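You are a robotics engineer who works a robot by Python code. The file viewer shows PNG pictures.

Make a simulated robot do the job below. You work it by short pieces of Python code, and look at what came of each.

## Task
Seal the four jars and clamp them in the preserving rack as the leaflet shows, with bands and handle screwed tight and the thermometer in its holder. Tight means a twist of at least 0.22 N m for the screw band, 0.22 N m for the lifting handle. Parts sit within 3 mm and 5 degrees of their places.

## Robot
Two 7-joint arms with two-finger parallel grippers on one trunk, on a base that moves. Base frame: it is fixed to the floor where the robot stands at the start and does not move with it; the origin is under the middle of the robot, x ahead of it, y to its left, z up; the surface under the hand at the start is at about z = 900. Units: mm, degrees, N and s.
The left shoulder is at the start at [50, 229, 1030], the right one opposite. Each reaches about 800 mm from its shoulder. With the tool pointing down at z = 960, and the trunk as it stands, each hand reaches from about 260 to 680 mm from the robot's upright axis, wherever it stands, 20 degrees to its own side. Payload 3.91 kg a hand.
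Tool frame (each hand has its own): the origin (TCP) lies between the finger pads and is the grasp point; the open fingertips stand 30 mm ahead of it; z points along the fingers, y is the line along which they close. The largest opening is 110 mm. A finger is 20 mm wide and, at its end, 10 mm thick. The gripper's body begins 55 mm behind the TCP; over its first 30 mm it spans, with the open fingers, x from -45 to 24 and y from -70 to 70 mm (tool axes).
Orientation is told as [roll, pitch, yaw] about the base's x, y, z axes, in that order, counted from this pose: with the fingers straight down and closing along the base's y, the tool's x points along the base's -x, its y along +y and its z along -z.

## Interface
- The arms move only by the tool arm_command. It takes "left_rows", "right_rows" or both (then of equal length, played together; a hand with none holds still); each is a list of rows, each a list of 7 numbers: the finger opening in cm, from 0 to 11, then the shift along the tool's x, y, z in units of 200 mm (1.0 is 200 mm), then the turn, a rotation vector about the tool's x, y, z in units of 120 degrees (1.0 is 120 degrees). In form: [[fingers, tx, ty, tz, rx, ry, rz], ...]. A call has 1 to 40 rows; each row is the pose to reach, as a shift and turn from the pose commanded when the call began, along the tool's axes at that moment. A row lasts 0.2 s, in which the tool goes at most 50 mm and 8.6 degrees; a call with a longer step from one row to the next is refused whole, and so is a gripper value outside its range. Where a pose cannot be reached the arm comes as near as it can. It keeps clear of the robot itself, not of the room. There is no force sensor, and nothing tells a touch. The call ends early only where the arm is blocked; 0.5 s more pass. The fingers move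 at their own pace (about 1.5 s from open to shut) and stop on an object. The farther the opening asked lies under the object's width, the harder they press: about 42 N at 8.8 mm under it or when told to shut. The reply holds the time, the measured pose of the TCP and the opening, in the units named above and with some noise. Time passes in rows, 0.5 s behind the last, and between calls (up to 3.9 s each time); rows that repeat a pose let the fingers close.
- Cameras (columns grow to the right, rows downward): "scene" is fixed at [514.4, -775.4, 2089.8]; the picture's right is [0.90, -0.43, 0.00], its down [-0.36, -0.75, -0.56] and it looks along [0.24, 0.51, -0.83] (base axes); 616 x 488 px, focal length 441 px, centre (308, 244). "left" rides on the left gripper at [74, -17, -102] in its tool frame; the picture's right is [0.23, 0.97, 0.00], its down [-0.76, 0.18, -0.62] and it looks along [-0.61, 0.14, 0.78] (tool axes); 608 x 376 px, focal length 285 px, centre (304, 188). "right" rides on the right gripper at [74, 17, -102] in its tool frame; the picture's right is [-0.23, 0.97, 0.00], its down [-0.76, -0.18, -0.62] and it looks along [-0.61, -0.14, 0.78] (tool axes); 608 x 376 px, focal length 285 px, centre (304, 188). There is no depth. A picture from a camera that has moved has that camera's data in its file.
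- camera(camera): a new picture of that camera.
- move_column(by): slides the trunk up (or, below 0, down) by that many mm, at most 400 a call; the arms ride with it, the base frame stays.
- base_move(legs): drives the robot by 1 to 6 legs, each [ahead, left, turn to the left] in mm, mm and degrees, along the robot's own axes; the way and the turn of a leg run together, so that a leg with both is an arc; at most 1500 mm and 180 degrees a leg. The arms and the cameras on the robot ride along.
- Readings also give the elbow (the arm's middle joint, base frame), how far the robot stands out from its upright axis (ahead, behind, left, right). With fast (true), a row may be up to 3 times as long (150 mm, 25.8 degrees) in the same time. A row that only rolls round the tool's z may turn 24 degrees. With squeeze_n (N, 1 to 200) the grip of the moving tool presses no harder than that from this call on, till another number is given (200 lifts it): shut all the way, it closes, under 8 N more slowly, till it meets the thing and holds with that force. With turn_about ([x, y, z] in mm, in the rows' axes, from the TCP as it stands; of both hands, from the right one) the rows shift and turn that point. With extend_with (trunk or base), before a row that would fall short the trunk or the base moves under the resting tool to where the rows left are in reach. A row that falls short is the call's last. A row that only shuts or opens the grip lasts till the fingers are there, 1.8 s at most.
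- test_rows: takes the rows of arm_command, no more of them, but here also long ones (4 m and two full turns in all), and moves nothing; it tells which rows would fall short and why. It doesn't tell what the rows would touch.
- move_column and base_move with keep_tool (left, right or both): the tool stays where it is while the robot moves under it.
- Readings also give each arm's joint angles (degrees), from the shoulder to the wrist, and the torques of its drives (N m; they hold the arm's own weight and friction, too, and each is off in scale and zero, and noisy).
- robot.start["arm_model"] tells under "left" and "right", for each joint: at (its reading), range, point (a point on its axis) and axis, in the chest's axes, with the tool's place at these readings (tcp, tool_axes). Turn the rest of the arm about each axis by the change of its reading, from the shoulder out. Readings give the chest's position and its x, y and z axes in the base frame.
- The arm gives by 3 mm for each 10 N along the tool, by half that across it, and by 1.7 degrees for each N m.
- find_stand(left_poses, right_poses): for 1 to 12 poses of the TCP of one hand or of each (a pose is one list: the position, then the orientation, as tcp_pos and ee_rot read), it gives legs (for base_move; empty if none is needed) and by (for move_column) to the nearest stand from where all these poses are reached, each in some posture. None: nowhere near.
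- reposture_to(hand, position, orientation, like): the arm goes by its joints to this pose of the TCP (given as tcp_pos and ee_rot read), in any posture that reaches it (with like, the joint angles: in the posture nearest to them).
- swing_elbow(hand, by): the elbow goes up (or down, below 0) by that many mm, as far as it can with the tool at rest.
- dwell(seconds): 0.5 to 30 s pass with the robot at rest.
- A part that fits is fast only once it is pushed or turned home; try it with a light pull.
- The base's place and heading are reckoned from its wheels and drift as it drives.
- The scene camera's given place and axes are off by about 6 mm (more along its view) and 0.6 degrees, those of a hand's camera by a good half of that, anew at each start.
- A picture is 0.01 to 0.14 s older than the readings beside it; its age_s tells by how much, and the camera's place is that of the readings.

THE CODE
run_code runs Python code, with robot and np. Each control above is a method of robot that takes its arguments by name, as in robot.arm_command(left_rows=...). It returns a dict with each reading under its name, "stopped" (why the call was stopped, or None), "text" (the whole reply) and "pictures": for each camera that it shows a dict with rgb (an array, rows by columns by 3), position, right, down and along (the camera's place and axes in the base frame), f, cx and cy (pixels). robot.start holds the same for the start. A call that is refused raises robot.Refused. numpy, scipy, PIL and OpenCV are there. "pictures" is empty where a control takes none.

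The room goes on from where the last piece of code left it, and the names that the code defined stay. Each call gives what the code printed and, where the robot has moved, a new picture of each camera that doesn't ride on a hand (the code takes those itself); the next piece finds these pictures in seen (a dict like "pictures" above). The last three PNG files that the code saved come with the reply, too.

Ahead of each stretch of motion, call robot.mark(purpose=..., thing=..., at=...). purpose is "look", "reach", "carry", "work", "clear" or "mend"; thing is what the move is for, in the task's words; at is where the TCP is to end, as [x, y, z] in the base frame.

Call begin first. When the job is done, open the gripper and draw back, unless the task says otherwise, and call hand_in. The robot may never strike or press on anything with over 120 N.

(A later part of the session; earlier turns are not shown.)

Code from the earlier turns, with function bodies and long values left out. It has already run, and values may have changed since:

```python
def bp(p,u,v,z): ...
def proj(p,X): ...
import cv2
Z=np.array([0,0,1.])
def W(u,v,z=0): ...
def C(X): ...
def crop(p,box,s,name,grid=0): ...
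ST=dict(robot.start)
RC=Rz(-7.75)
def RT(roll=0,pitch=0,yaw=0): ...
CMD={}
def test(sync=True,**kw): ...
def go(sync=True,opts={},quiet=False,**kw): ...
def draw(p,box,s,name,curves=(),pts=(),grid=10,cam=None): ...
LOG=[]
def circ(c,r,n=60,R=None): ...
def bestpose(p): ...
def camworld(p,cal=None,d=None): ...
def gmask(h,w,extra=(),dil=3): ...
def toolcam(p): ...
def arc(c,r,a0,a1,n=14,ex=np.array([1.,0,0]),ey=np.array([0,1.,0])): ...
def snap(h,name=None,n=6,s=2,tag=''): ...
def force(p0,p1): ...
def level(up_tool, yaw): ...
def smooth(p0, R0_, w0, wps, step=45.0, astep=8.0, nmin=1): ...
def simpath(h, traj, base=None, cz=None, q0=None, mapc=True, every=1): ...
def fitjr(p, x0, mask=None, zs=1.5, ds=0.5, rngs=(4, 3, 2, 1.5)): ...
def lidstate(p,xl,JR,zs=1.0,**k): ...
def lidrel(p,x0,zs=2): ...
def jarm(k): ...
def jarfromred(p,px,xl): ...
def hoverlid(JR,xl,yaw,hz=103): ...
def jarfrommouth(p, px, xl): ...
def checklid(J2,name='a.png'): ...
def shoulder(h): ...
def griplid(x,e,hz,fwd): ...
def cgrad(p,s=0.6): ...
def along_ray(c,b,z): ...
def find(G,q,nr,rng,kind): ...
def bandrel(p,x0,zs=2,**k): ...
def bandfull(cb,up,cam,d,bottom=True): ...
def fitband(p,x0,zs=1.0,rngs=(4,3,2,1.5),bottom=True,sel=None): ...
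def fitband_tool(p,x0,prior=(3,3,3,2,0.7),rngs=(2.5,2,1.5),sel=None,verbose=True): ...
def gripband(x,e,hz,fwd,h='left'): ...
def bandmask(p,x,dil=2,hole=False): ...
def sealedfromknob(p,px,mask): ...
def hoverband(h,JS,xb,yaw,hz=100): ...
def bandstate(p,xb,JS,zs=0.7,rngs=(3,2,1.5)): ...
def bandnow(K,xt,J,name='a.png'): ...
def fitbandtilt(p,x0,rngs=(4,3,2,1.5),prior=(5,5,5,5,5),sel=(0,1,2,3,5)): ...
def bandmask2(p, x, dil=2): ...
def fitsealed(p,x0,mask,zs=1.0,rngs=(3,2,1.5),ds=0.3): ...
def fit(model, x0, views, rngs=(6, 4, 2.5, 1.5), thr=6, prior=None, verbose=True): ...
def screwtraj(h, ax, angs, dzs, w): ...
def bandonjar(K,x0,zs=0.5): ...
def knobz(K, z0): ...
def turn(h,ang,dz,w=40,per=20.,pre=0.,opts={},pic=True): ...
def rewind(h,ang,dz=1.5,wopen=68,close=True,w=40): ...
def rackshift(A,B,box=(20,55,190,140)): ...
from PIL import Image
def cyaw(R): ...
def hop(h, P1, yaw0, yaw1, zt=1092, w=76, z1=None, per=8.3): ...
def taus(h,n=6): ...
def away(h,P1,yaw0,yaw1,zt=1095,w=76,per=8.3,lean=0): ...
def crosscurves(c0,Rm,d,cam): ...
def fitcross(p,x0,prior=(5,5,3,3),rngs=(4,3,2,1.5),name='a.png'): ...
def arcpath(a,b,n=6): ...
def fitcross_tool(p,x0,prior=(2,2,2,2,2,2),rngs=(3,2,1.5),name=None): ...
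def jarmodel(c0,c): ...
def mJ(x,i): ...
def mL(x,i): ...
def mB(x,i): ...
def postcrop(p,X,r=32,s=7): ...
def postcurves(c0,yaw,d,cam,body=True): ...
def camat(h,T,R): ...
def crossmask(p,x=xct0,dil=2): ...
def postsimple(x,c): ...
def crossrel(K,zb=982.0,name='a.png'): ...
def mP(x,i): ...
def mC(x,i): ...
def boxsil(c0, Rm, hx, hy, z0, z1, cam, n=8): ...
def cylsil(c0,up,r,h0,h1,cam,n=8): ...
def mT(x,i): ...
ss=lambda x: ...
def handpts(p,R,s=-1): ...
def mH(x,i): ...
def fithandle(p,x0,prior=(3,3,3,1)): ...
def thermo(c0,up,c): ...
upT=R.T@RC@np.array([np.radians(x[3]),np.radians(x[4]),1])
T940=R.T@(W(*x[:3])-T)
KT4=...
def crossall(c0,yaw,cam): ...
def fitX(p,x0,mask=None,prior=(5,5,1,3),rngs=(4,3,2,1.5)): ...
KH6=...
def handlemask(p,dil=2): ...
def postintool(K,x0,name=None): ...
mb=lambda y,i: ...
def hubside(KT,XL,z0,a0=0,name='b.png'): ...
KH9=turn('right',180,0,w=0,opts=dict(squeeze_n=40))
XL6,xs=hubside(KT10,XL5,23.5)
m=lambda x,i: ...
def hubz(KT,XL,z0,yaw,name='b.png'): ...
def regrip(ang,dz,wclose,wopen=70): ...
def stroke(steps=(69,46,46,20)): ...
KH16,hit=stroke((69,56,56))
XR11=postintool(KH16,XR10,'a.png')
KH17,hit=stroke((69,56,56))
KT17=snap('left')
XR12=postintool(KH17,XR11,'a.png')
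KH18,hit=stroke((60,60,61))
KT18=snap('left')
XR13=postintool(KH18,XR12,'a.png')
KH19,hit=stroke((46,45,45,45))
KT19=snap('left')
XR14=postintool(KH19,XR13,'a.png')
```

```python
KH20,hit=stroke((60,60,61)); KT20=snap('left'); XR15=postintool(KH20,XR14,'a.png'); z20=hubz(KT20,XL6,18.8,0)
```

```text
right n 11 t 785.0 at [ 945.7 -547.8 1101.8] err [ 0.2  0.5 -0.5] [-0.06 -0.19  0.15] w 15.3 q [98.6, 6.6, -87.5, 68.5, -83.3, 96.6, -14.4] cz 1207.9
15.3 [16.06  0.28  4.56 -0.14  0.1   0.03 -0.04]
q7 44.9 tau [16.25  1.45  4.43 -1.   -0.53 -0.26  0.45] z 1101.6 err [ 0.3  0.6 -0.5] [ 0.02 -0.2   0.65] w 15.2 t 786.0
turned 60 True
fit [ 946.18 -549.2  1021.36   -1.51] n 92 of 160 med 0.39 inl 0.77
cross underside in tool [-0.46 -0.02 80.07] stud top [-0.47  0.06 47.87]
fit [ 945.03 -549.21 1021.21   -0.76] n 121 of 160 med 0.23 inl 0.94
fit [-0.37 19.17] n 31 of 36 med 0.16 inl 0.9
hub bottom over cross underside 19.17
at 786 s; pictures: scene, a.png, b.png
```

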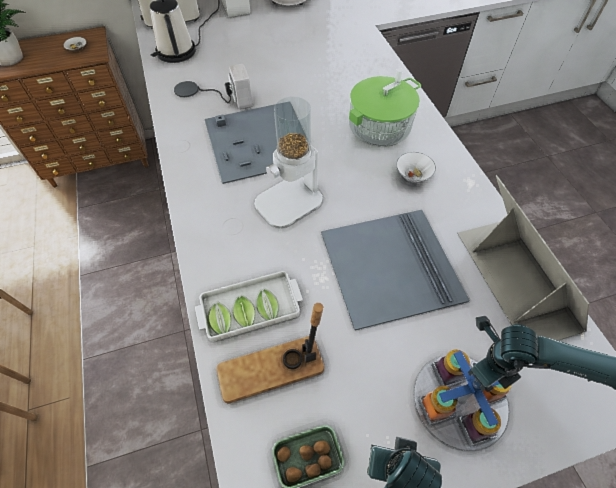

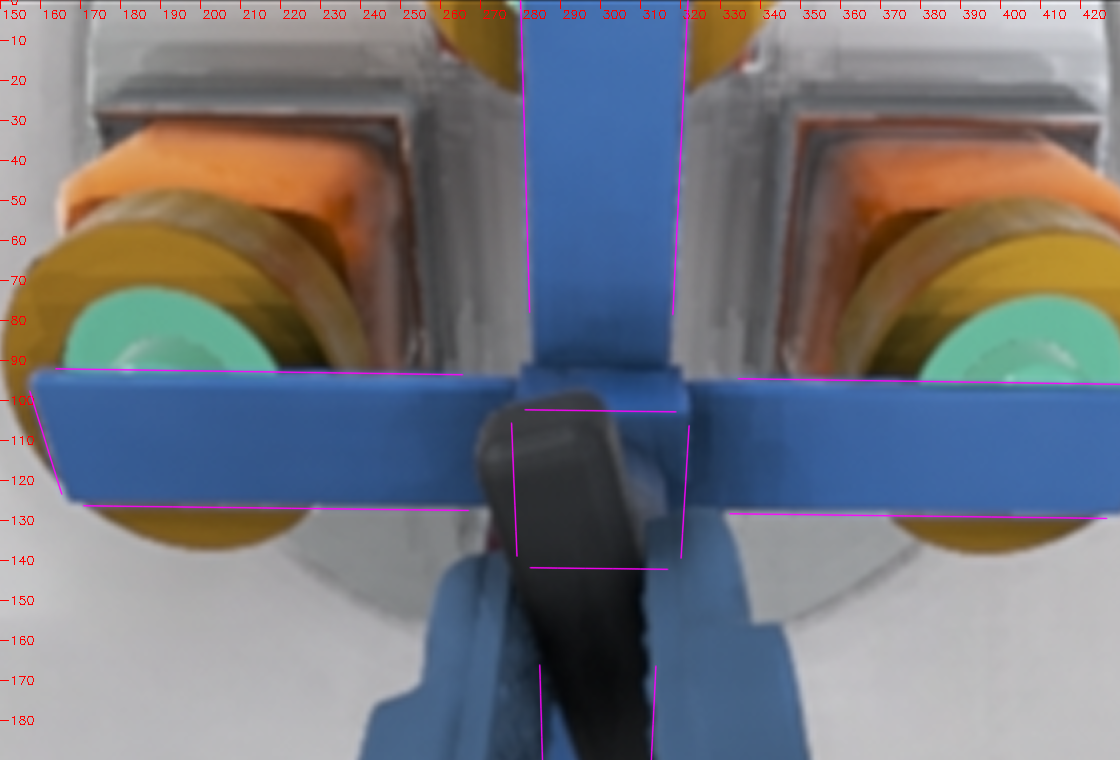

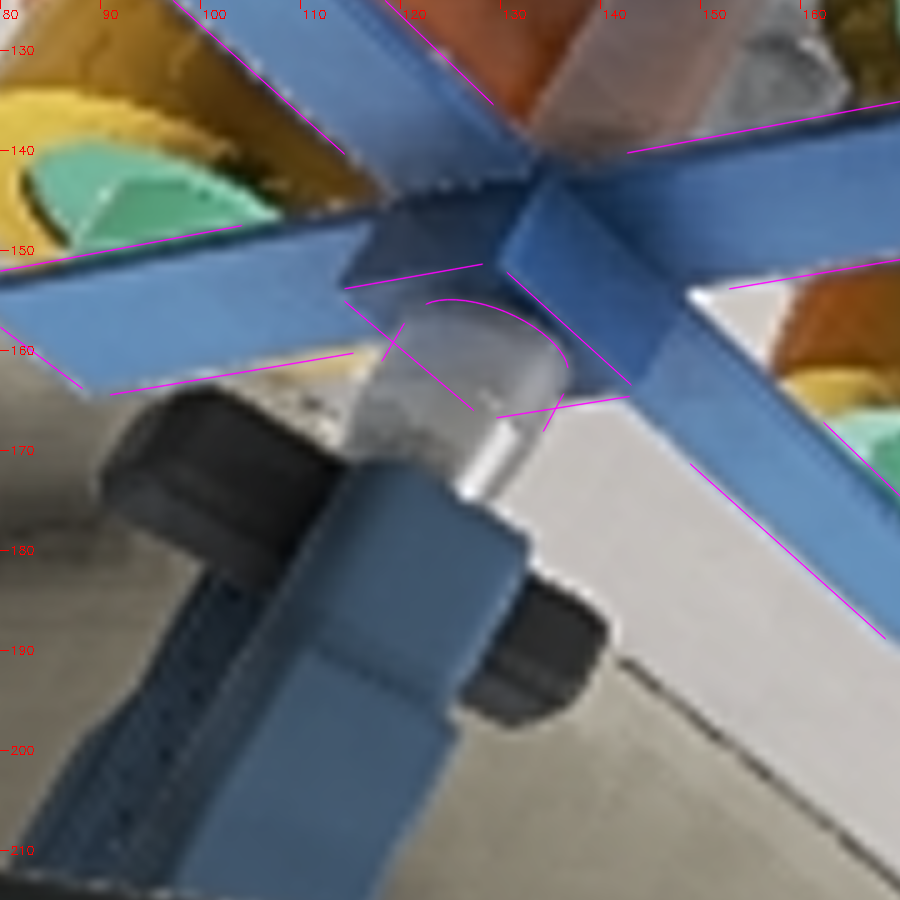

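```python
K=turn('right',5,0,w=0,opts=dict(squeeze_n=42)); KT21=snap('left'); print(rackshift(KT20,KT21,(150,10,245,130)))
```

```text
q7 49.6 tau [15.94  2.41  4.43 -0.99 -0.64  0.06  0.58] z 1101.6 err [ 0.3  0.6 -0.5] [-0.1  -0.1   0.85] w 14.8 t 786.7
(-0.29, 0.02)
at 787 s; pictures: scene
```

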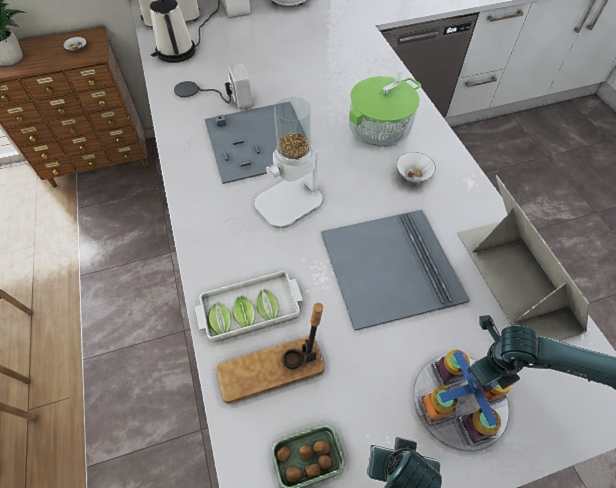

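```python
ct=toolcam(KT4); crop(KT4,(295,20,330,62),20,'a.png',5)
def mTT(x,i):
    up=np.array([x[2],x[3],-1.]); up/=np.linalg.norm(up); c0=np.array([x[0],x[1],142.2]); ex=ct['position']-c0; ex=ex-up*(ex@up); ex/=np.linalg.norm(ex); ey=np.cross(up,ex)
    return thermo(c0,up,ct)+cylsil(c0,up,x[4],-24,4,ct,14)+[(arc(c0+up*x[5],x[4]-0.8,-70,70,10,ex,ey),'edge')]
xtt=fit(mTT,[T940[0],T940[1],upT[0]/0.985,upT[1]/0.985,5,-31],[(ct,cgrad(KT4),gmask('left',KT4['w'],[],0))],rngs=(2,1.5),thr=6,prior=[0.3,1,0.003,0.01,1,5])
draw(ct,(290,20,335,130),9,'b.png',[P for P,k in mTT(xtt,0)])
# holder from the right camera's pictures over the post
def fitholder(p,x0,zs=0.5,rngs=(3,2,1.5),mask=None):
    c=camworld(p); m=lambda x,i:[(circ(W(*x[:3]),x[3],24),'edge'),(circ(W(*x[:3]),x[4],20),'edge')]; mk=gmask(p['h'],p['w'],[],1)
    x=fit(m,list(x0),[(c,cgrad(p),mk if mask is None else mk|mask)],rngs=rngs,thr=10,prior=[5,5,zs,0.5,0.5]); return x,[P for P,k in m(x,0)]
for p in (KH6,KH9,KH16,KH19): fitholder(p,[1012.3,-483,940.5,9,5.8],rngs=(4,3,2,1.5))
```

```text
fit [ 20.26   0.26  -0.17  -0.     5.33 -28.02] n 93 of 114 med 0.09 inl 0.99
fit [1011.7  -481.65  940.44    5.78    5.59] n 46 of 46 med 0.13 inl 1.0
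fit [1012.03 -483.91  940.43    5.82    5.75] n 46 of 46 med 0.09 inl 1.0
fit [1012.73 -483.64  940.43    5.86    5.76] n 46 of 46 med 0.09 inl 1.0
fit [1011.7  -484.1   940.42    5.84    5.77] n 46 of 46 med 0.08 inl 1.0
at 787 s; pictures: a.png, b.png
```

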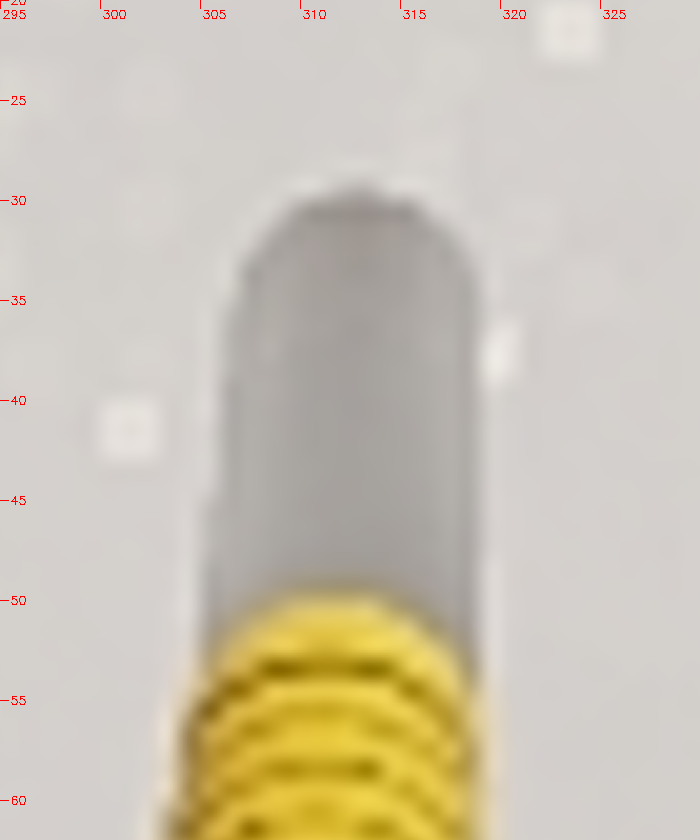

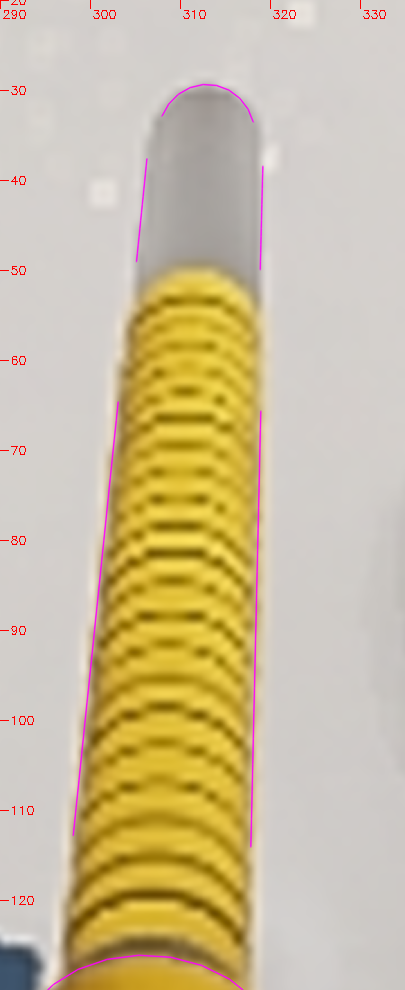

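```python
upT=np.array([xtt[2],xtt[3],-1.]); upT/=np.linalg.norm(upT); T940=np.array([xtt[0],xtt[1],142.2]); TIP=T940-upT*29.5; print(TIP,upT)
p0,R0c=CMD['right']; Pr=W(1235,-705,1165)
trr=[(p0,R0c,32)]+smooth(p0,R0c,32,[dict(p=p0+Z*35,step=25),dict(p=p0+W(110,-60,65)),dict(p=Pr)])
simpath('right',trr,every=3); t=test(sync=False,right=trr)
RTf=level(upT,58); HOLD=W(1012.3,-483.3,940.4)
def tipwp(u,v,z,R,**k): return dict(p=W(u,v,z)-R@TIP,R=R,**k)
wps=[tipwp(800,-645,1055,RT(0,-18,62),step=40),tipwp(940,-622,1062,RT(0,-20,60),step=35),tipwp(1005,-565,1060,RT(0,-20,58),step=25),tipwp(1012,-500,1040,RT(0,-16,58),step=22),tipwp(1012.3,-483.3,1000,RT(0,-11,58),step=20),tipwp(1012.3,-483.3,958,RTf,step=18)]
trl=smooth(*CMD['left'],0,wps); simpath('left',trl+[(trl[-1][0]-Z*48,RTf,0)],every=2); t=test(sync=False,left=trl)
for p,R,w in trl:
    tp=C(p+R@TIP)-[945.5,-548.5,0]; print(tp.round(),round(np.hypot(*tp[:2])),end=' | ')
```

```text
[ 25.32110388   0.37036535 171.26260489] [-0.17152214 -0.00377142 -0.98517305]
0 [ 946. -548. 1102.] [100.   7. -89.  68. -82.  95.  50.] 0.0 [202. 184. 105.  93. 159.]
3 [ 968. -560. 1152.] [104.  10. -87.  71. -78. 100.  50.] 0.0 [216. 206. 156. 145. 203.]
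6 [1076. -620. 1167.] [106.  33. -84.  95. -75. 103.  53.] 0.0 [269. 209. 181. 157. 171.]
9 [1171. -671. 1167.] [106.  52. -83. 108. -74. 106.  47.] 0.0 [352. 218. 171. 169. 140.]
11 [1235. -705. 1165.] [107.  65. -82. 113. -73. 109.  40.] 0.0 [414. 236. 192. 204. 155.]
12 rows: every row is in reach
0 [ 703. -663. 1210.] [ 105.   63.  -69.  121.  -75.  102. -143.] 0.0 [472. 392. 340. 311. 401.]
2 [ 779. -671. 1225.] [ 109.   49.  -70.  120.  -75.  101. -129.] 0.0 [429. 384. 311. 289. 374.]
4 [ 854. -662. 1230.] [ 110.   36.  -72.  113.  -79.   99. -123.] 0.0 [382. 358. 280. 265. 341.]
6 [ 919. -653. 1232.] [ 111.   24.  -74.  105.  -82.   97. -121.] 0.0 [358. 338. 263. 248. 318.]
8 [ 965. -627. 1231.] [ 110.   16.  -76.   95.  -85.   95. -125.] 0.0 [349. 317. 248. 232. 295.]
10 [ 990. -587. 1229.] [ 109.   10.  -78.   82.  -87.   94. -133.] 0.0 [341. 299. 235. 220. 271.]
12 [ 997. -542. 1220.] [ 108.    5.  -80.   68.  -88.   94. -143.] 0.0 [319. 279. 221. 211. 247.]
14 [1003. -507. 1202.] [ 107.   -1.  -81.   54.  -88.   94. -151.] 0.0 [293. 257. 206. 196. 224.]
16 [1009. -489. 1167.] [ 104.   -5.  -83.   44.  -89.   93. -157.] 0.0 [267. 226. 178. 169. 192.]
18 [1010. -487. 1131.] [ 100.   -5.  -85.   46.  -90.   91. -156.] 0.0 [254. 196. 145. 141. 158.]
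19 [1010. -487. 1083.] [  96.   -3.  -87.   50.  -92.   87. -154.] 0.0 [241. 156. 101. 100. 112.]
19 rows: left hand would fall short: row 10, 11, 12, 13, 14, 15, 16, 17, 18, 19 (row 10: the arm would meet the other arm; short by 27.0 mm and 1.0 degrees; no clear posture reaches the last pose from here; it does with the base 200.0 mm ahead and 0.0 to the left; with extend_with the robot looks for a place from which the rows are in reach)
[-231.  -93. 1038.] 249 | [-191.  -98. 1048.] 215 | [-153.  -98. 1054.] 182 | [-115.  -92. 1057.] 147 | [ -77.  -85. 1059.] 115 | [ -41.  -79. 1061.] 89 | [ -10.  -74. 1062.] 75 | [  16.  -66. 1062.] 68 | [  37.  -49. 1061.] 61 | [  53.  -28. 1061.] 60 | [  61.  -10. 1059.] 62 | [  64.    9. 1055.] 65 | [  65.   29. 1049.] 72 | [  66.   46. 1041.] 81 | [  67.   57. 1030.] 88 | [  68.   65. 1012.] 93 | [ 67.  66. 994.] 94 | [ 67.  66. 977.] 94 | [ 67.  65. 958.] 93 |
at 787 s; pictures: scene
```

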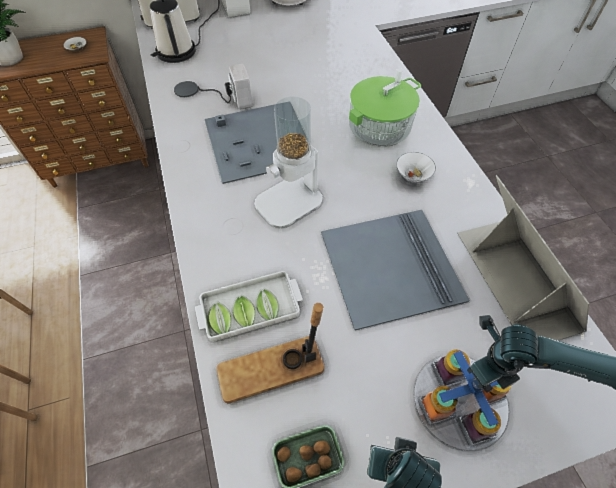

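```python
robot.mark(purpose='clear',thing='lifting handle',at=[float(v) for v in Pr])
go(sync=False,right=trr)
KT22=snap('left'); t=test(sync=False,left=trl)
if 'every row' in t['text']:
    robot.mark(purpose='carry',thing='thermometer',at=[float(v) for v in trl[-1][0]-Z*48])
    go(sync=False,left=trl); KT23=snap('left','l.png')
crop(KT22,(55,75,215,205),6,'b.png',10);
```

```text
right n 12 t 790.0 at [1234.4 -705.8 1161.8] err [-0.6 -0.8 -3.2] [-0.    0.    0.05] w 32.1 q [105.2, 65.8, -80.7, 114.8, -73.9, 108.1, 40.6] cz 1211.4
19 rows: every row is in reach
left n 19 t 794.2 at [1010.1 -487.1 1130.8] err [ 0.4 -0.2 -0.3] [ 0.11 -0.05 -0.17] w 14.8 q [99.8, -4.5, -84.7, 46.6, -89.8, 90.8, -156.0] cz 1210.9
at 794 s; pictures: scene, l.png, b.png
```

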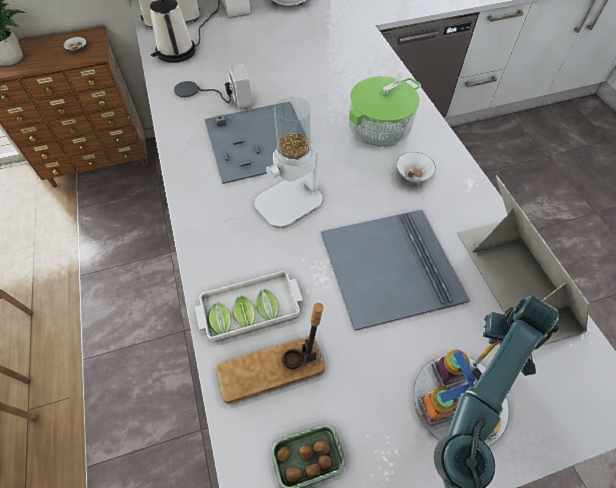

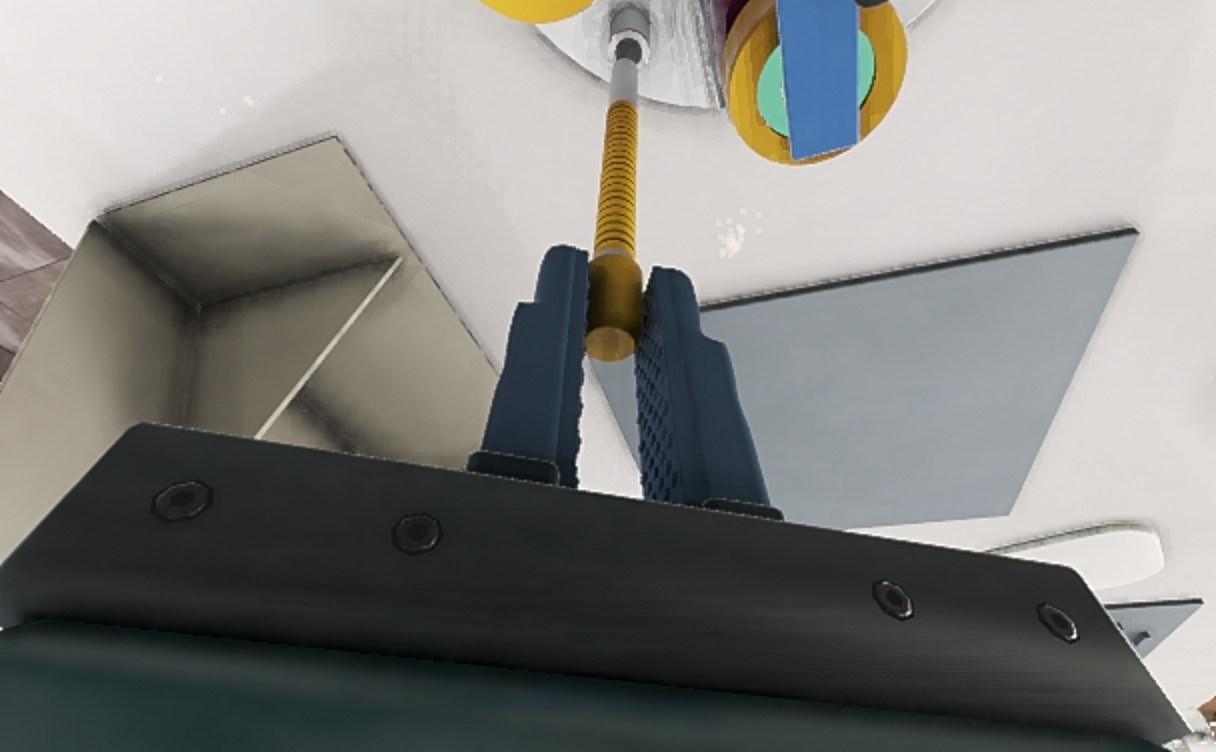

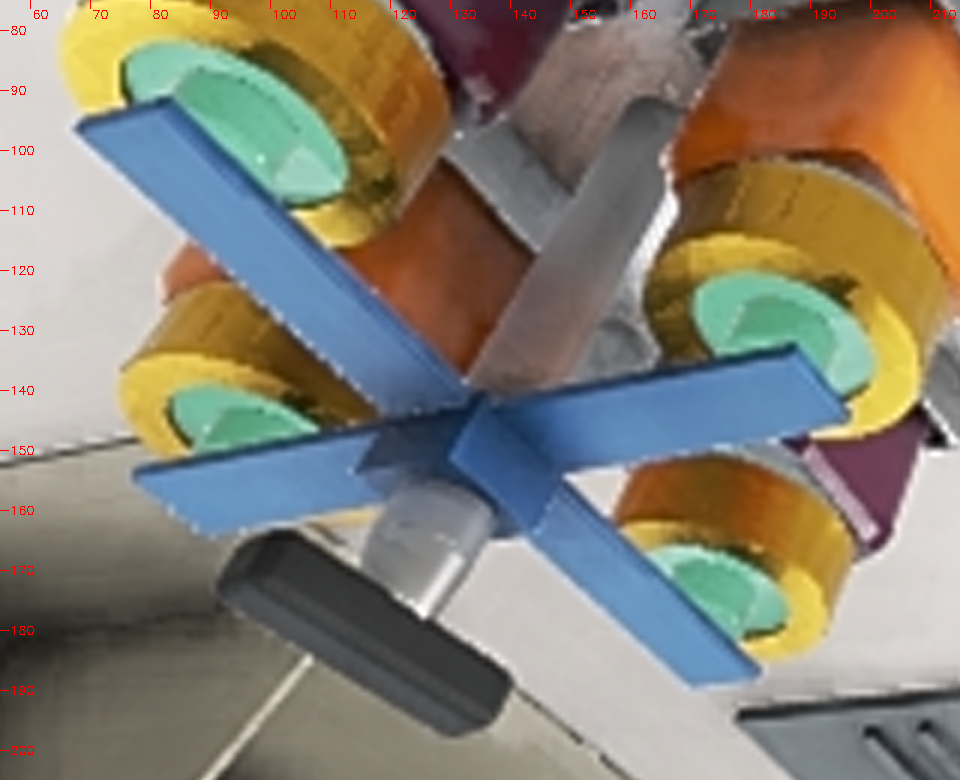

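```python
def thermomask(p,dil=1):
    c=toolcam(p); m=np.zeros((376,608),np.uint8); ex=np.cross([0,1.,0],upT); ex/=np.linalg.norm(ex); ey=np.cross(upT,ex)
    P=np.vstack([arc(TIP+upT*h,r,0,360,24,ex,ey) for h,r in((1,4.6),(3,5.3),(130,5.8))])
    cv2.fillConvexPoly(m,cv2.convexHull(np.round(proj(c,P)-0.5).astype(np.int32)),1)
    return cv2.dilate(m,np.ones((2*dil+1,2*dil+1),np.uint8))>0
def holderrel(K,x0,name='a.png'):
    c=camworld(K); m=lambda x,i:[(circ(W(*x[:3]),9,28),'edge'),(circ(W(*x[:3]),5.8,24),'edge')]
    x=fit(m,list(x0),[(c,cgrad(K),thermomask(K))],rngs=(2,1.5,1),thr=10,prior=[5,5,0.2]); T,R=bestpose(K)
    e=C(T+R@TIP-W(*x)); print('tip rel mouth',e.round(2),'tilt',np.degrees(C(R@upT)[:2]).round(2))
    draw(c,(295,0,335,60),16,name,[P for P,k in m(x,0)],grid=5); return x,e
c=camworld(KT23); X=C(bp(c,314.3,24.8,940.4)); print(X)
xhd,e=holderrel(KT23,X)
ct=toolcam(KT23)
x=fit(mTT,xtt,[(ct,cgrad(KT23),gmask('left',KT23['w'],[],0))],rngs=(1.5,1),thr=6,prior=[0.3,1,0.003,0.01,1,5])
```

```text
[1011.57267542 -483.85186112  940.4       ]
fit [1012.09 -482.49  940.4 ] n 30 of 54 med 0.23 inl 1.0
tip rel mouth [ 0.73  0.11 17.02] tilt [-0.02 -0.08]
fit [ 20.2   -0.02  -0.17  -0.     5.38 -28.67] n 90 of 114 med 0.17 inl 0.98
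at 794 s; pictures: a.png
```

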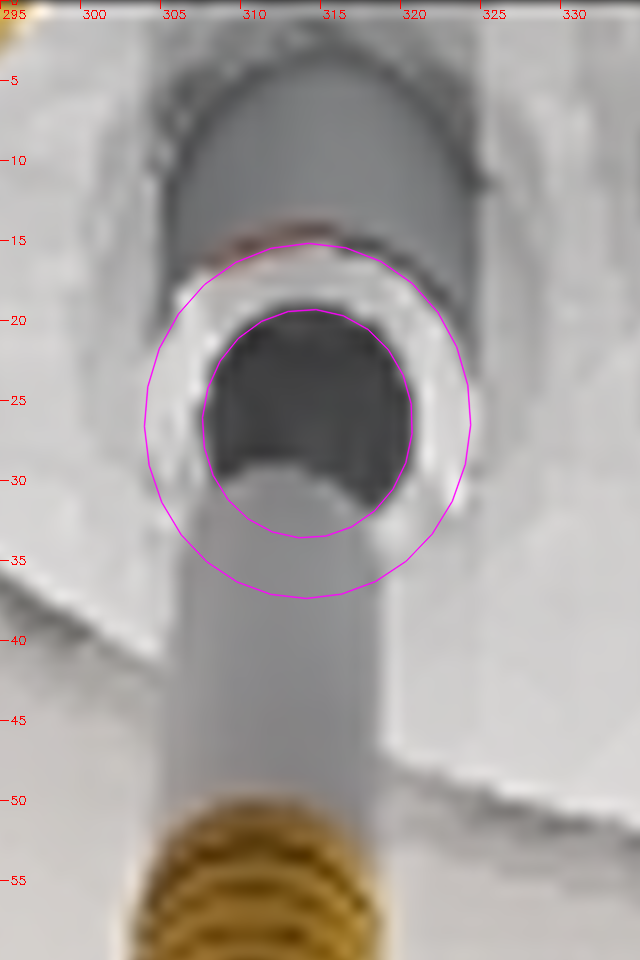

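```python
TIP=TIP+np.array([0,-0.28,0]); p0,R0c=CMD['left']
go(sync=False,left=[dict(p=p0+W(-0.95,0,-14),n=2)])
KT24=snap('left'); xhd,e=holderrel(KT24,xhd)
```

```text
left n 2 t 795.3 at [1009.6 -486.  1116.1] err [ 0.8  0.9 -1. ] [-0.02 -0.08 -0.08] w 14.8 q [98.4, -3.5, -85.4, 48.8, -90.4, 89.5, -154.9] cz 1210.8
fit [1011.47 -483.15  940.39] n 27 of 54 med 0.3 inl 1.0
tip rel mouth [ 0.56 -0.15  2.61] tilt [-0.04 -0.03]
at 795 s; pictures: scene, a.png
```

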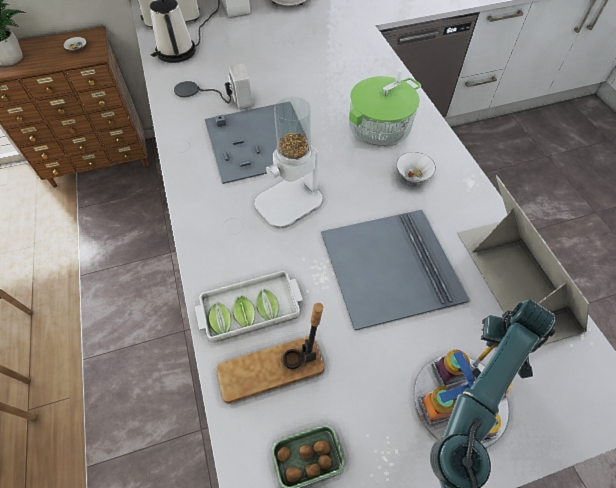

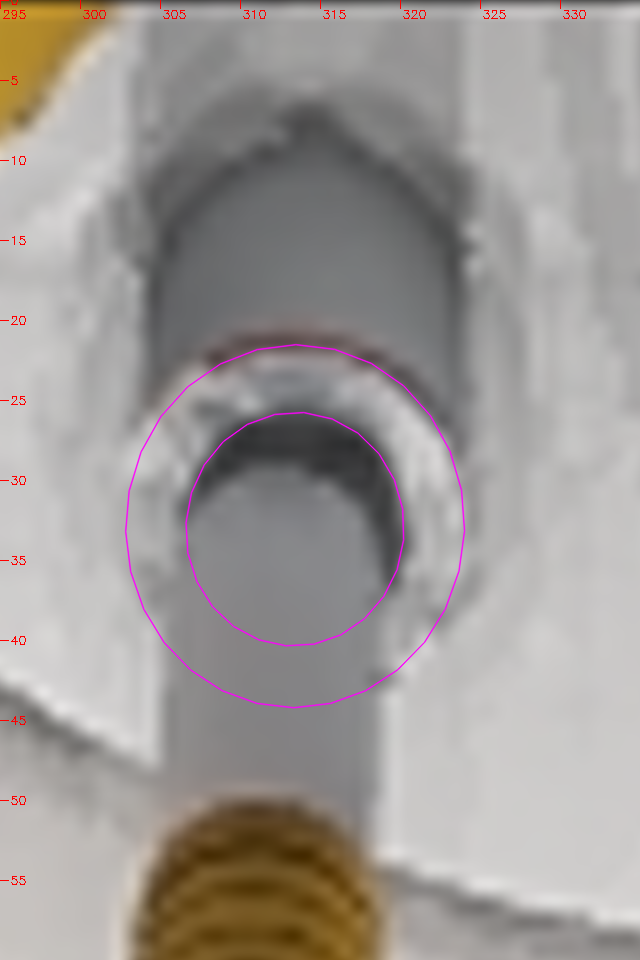

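```python
p0,R0c=CMD['left']
go(sync=False,left=[dict(p=p0+W(-0.65,0.2,-1.5),n=1),dict(p=p0+W(-0.65,0.2,-12.5),n=3)])
KT25=snap('left'); print(force(KT24,KT25)); xhd2,e=holderrel(KT25,xhd)
x=fit(mTT,x,[(toolcam(KT25),cgrad(KT25),gmask('left',KT25['w'],[],0))],rngs=(1.5,1),thr=6,prior=[0.3,1,0.003,0.01,1,0.1])
```

```text
left n 4 t 796.4 at [1008.1 -485.3 1103.6] err [-0.1  1.4 -1. ] [-0.    0.14 -0.05] w 14.8 q [97.2, -2.9, -85.9, 49.8, -90.9, 88.4, -154.5] cz 1210.8
[ 0.2  0.3 -0.7]
fit [1011.54 -482.3   940.38] n 15 of 54 med 0.28 inl 0.93
tip rel mouth [ -0.57  -0.28 -10.2 ] tilt [-0.01  0.02]
fit [ 20.33  -0.21  -0.18   0.     5.65 -28.69] n 85 of 114 med 0.23 inl 0.96
at 796 s; pictures: scene, a.png
```

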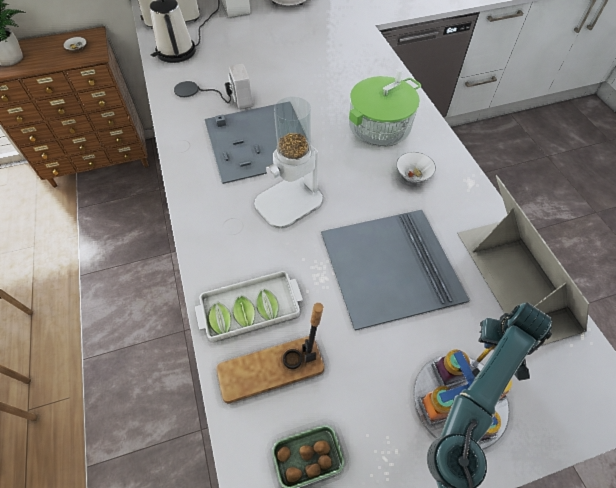

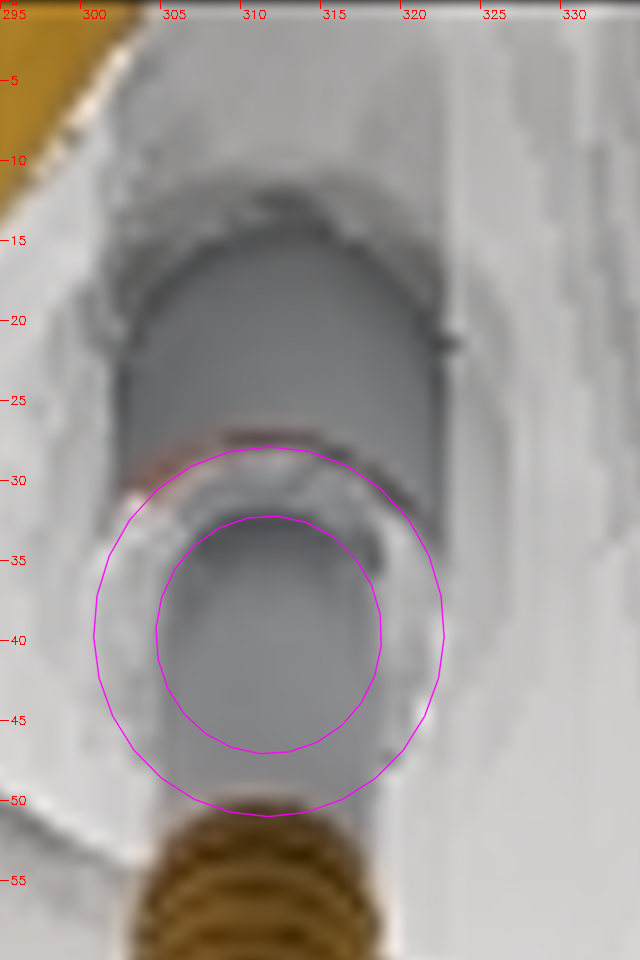

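```python
p0,R0c=CMD['left']
go(sync=False,left=[dict(p=p0+W(0.3,0.1,-18),n=3),dict(p=p0+W(0.3,0.1,-24),n=2)])
KT26=snap('left','l.png'); print(force(KT25,KT26),force(KT24,KT26)); T,R=bestpose(KT26); print('tip',C(T+R@TIP))
crop(KT26,(292,15,332,75),15,'a.png',5);
```

```text
left n 5 t 797.9 at [1008.3 -487.8 1084. ] err [-0.1 -1.2  3.4] [ 0.15 -0.19 -0.08] w 14.8 q [95.3, -2.1, -87.0, 51.7, -92.0, 86.3, -153.5] cz 1210.9
[-1.5  0.4  4. ] [-1.3  0.7  3.3]
tip [1011.4916534  -482.85689468  910.2522578 ]
at 798 s; pictures: scene, l.png, a.png
```

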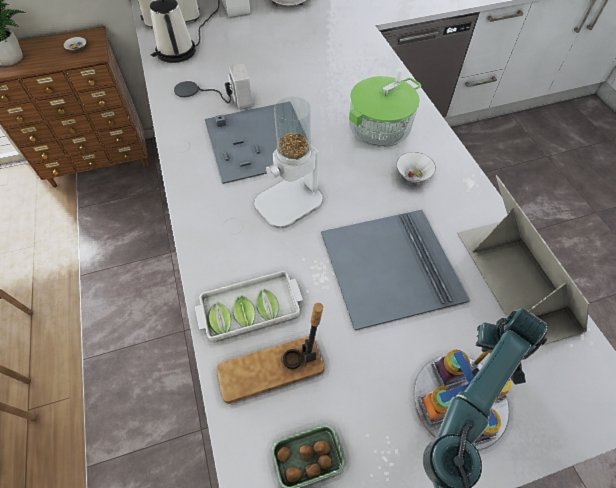

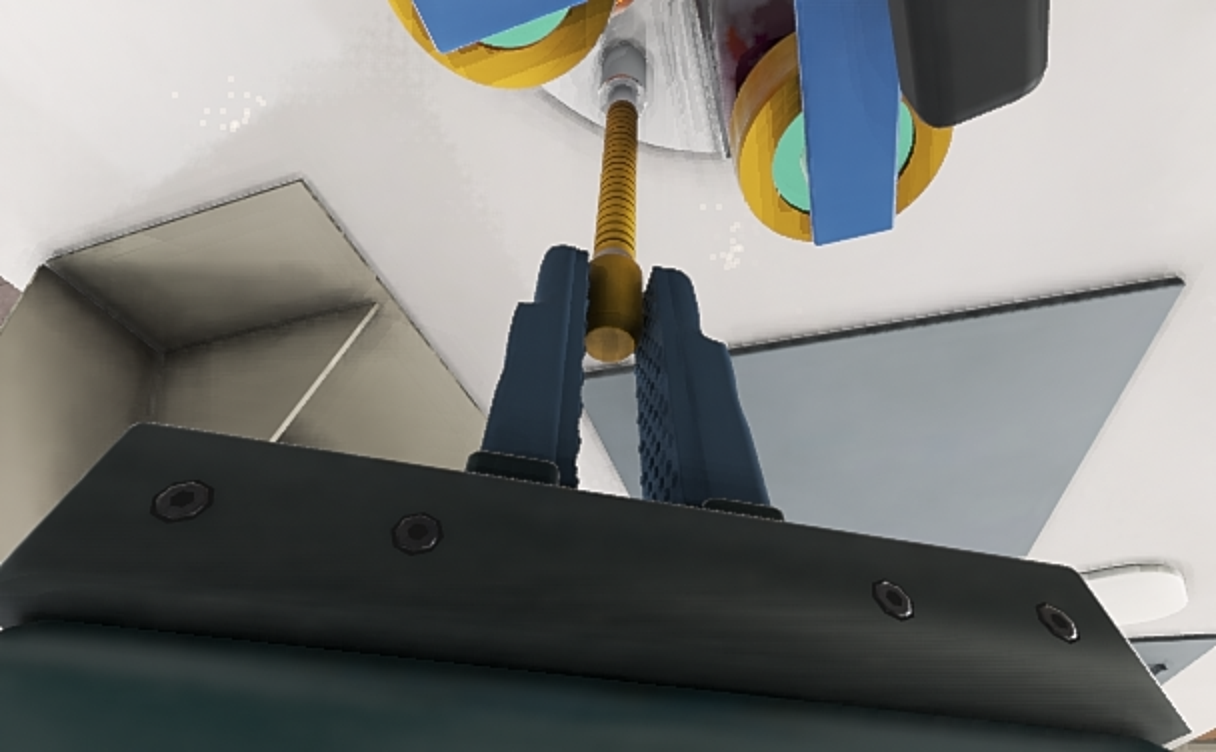

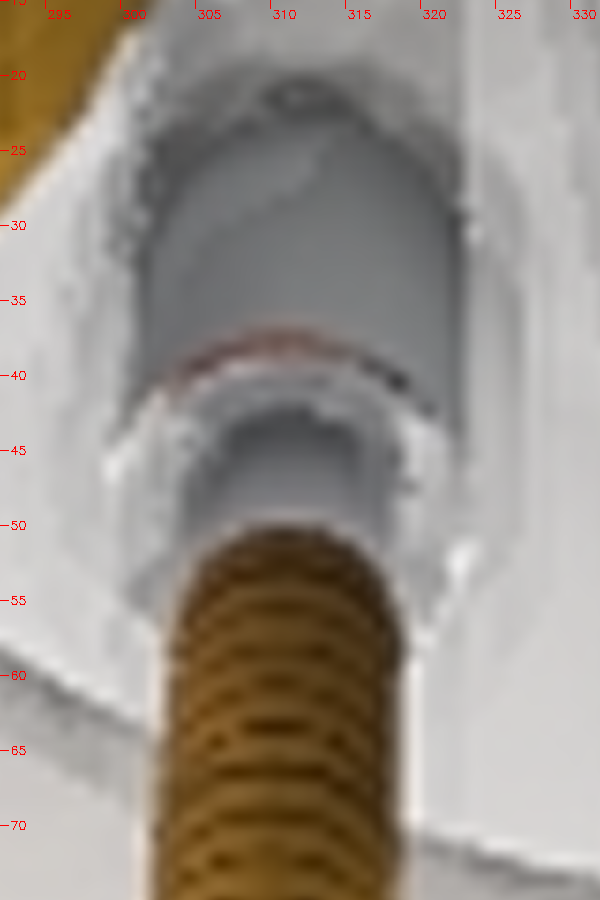

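```python
p0,R0c=CMD['left']; Pl=W(790,-680,1195)
robot.mark(purpose='clear',thing='thermometer',at=[float(v) for v in Pl])
go(sync=False,left=[(p0+Z*3,R0c,42),(p0+Z*3,R0c,42)])
KT27=snap('left'); crop(KT27,(270,10,350,190),5,'a.png',10)
p0,R0c=CMD['left']
wps=[dict(p=p0+Z*45+W(-3,-5,0),step=25),dict(p=p0+W(-70,-75,95),R=RT(0,-13,57)),dict(p=Pl,R=RT(0,-17,54))]
trj=smooth(p0,R0c,42,wps); t=test(sync=False,left=trj)
if 'every row' in t['text'] and ST['left_width']>36:
    go(sync=False,left=trj); KF=snap('left','l.png')
```

```text
left n 2 t 798.9 at [1007.8 -486.2 1083.4] err [-0.6  0.4 -0.2] [-0.19  0.03 -0.18] w 41.9 q [95.4, -2.6, -86.8, 50.7, -91.7, 86.8, -154.1] cz 1210.8
10 rows: every row is in reach
left n 10 t 801.4 at [ 788.9 -681.4 1194.8] err [-1.1 -1.4 -0.2] [-0.02  0.14 -0.12] w 41.9 q [104.9, 50.9, -71.4, 124.8, -76.7, 96.8, -134.5] cz 1213.1
at 801 s; pictures: scene, a.png, l.png
```

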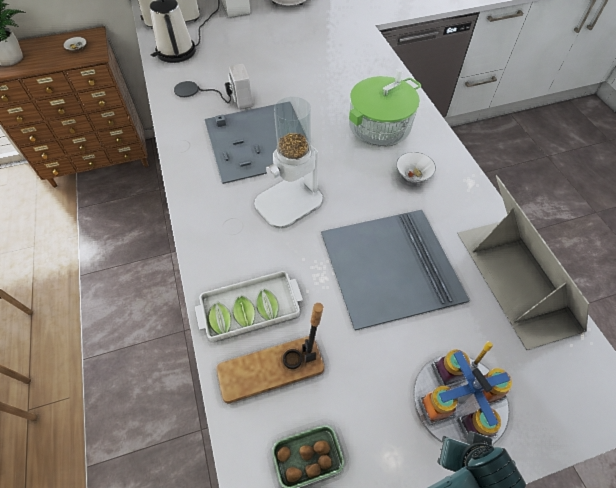

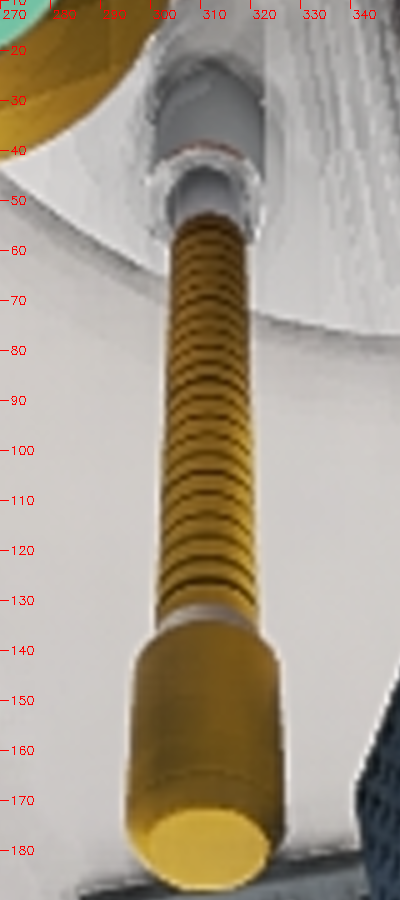

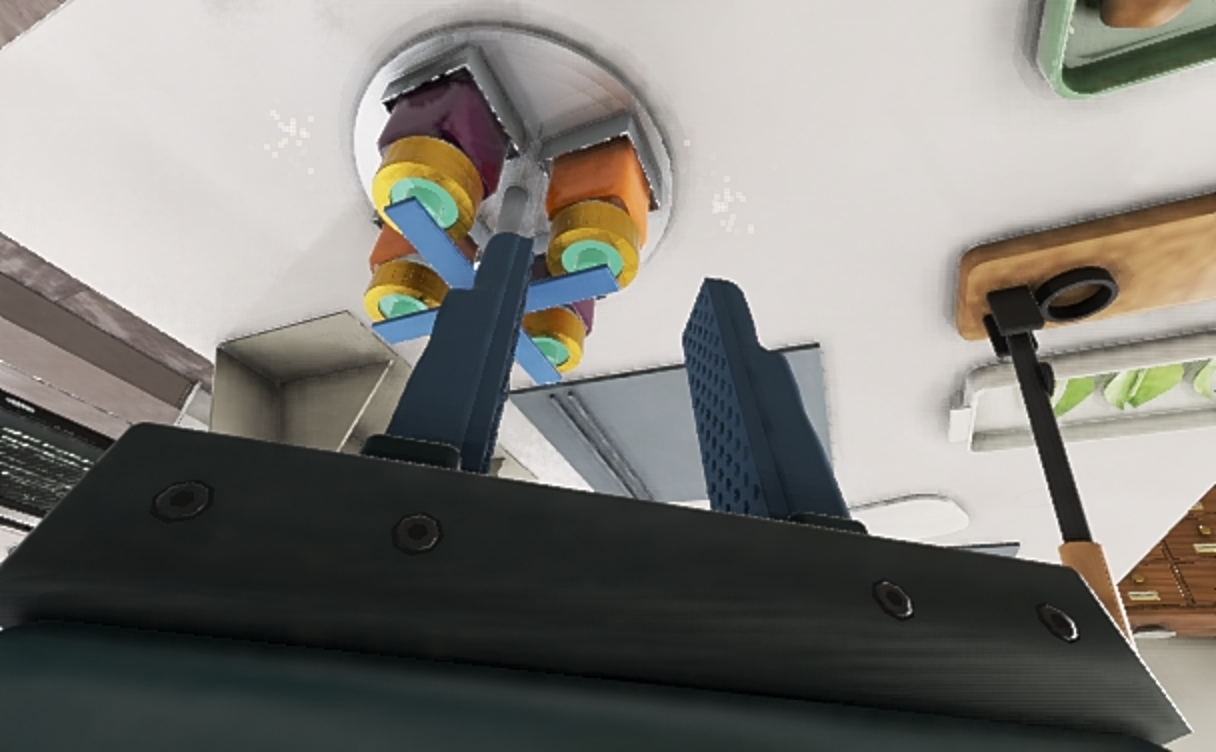

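```python
SF=robot.camera(camera='scene')['pictures']['scene']
c=camworld(KT27); m=lambda x,i:thermo(W(*x[:3]),RC@np.array([np.radians(x[3]),np.radians(x[4]),1]),c)
x=fit(m,[1011.5,-482.8,940,0,0],[(c,cgrad(KT27),gmask('left',KT27['w'],[],0))],rngs=(5,3,2,1.5),thr=15,prior=[0.5,0.5,2,3,3])
S00=robot.start['pictures']['scene']
a=crop(SF,(400,325,530,460),6,None,10)
d=np.clip(np.abs(SF['rgb'].astype(int)-S00['rgb'].astype(int)).max(2)*3,0,255).astype(np.uint8)
Image.fromarray(a).save('a.png')
Image.fromarray(np.vstack([np.hstack([S00['rgb'],SF['rgb']]),np.hstack([np.dstack([d]*3),np.zeros_like(SF['rgb'])])])).save('b.png')
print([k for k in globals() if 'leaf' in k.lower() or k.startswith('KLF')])
for i,p in enumerate(LOG[:14]): print(i,p['t'],p['h'],C(p['tcp']).round(),p.get('tag'))
```

```text
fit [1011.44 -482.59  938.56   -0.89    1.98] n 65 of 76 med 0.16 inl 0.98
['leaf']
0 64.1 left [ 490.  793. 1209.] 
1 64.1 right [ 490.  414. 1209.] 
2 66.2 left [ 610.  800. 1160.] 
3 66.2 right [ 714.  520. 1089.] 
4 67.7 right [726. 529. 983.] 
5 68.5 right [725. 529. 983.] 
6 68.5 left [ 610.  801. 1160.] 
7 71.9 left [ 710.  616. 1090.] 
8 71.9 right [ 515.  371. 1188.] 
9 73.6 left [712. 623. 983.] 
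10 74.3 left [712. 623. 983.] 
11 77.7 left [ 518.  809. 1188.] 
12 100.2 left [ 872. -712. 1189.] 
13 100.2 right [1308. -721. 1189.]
at 801 s; pictures: a.png, b.png
```

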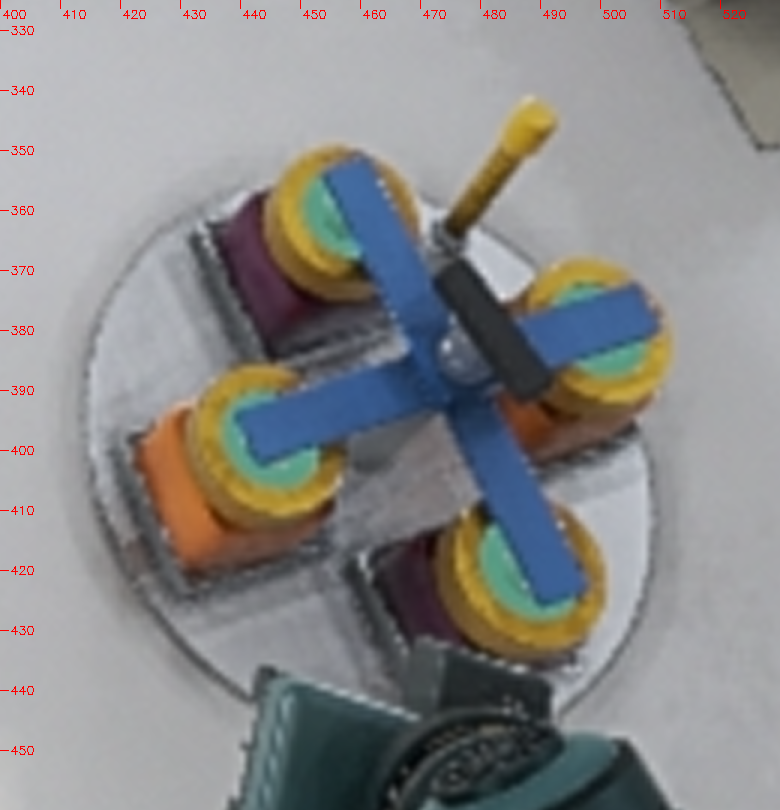

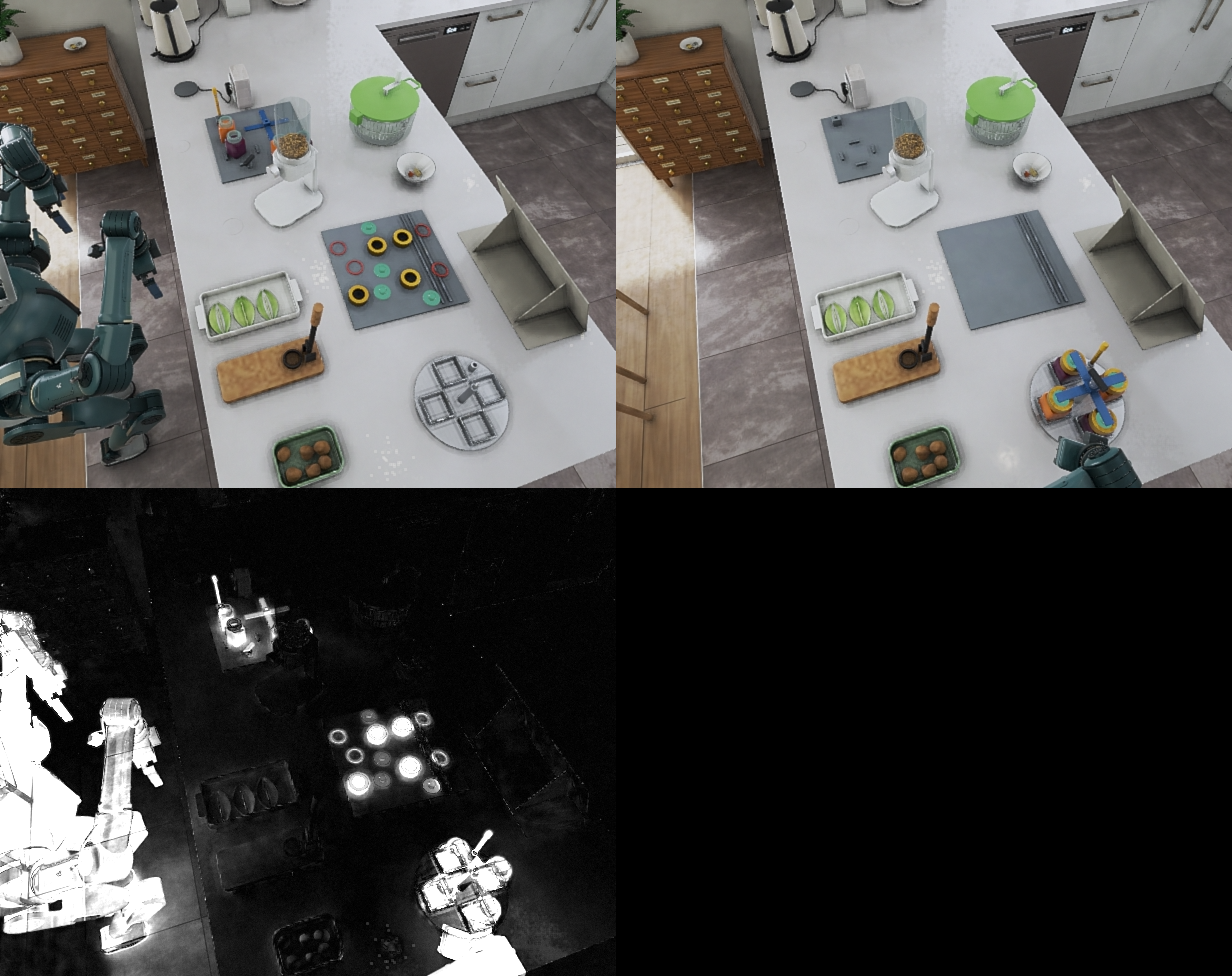

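```python
robot.mark(purpose='clear',thing='thermometer',at=[float(v) for v in CMD['left'][0]])
go(sync=False,left=[(*CMD['left'],100)],right=[(*CMD['right'],100)])
KF2=snap('left','l.png'); crop(KF2,(190,60,320,225),6,'a.png',10);
```

```text
left n 1 t 802.7 at [ 789.1 -681.3 1194.8] err [-0.9 -1.3 -0.2] [-0.02  0.14 -0.22] w 99.6 q [104.9, 50.7, -71.4, 124.7, -76.7, 96.9, -134.5] cz 1213.1
right n 1 t 802.7 at [1234.6 -705.4 1162.3] err [-0.4 -0.4 -2.7] [-0.2  -0.02 -0.15] w 99.3 q [107.3, 65.8, -83.3, 114.7, -73.5, 107.3, 40.4] cz 1213.1
at 803 s; pictures: scene, l.png, a.png
```

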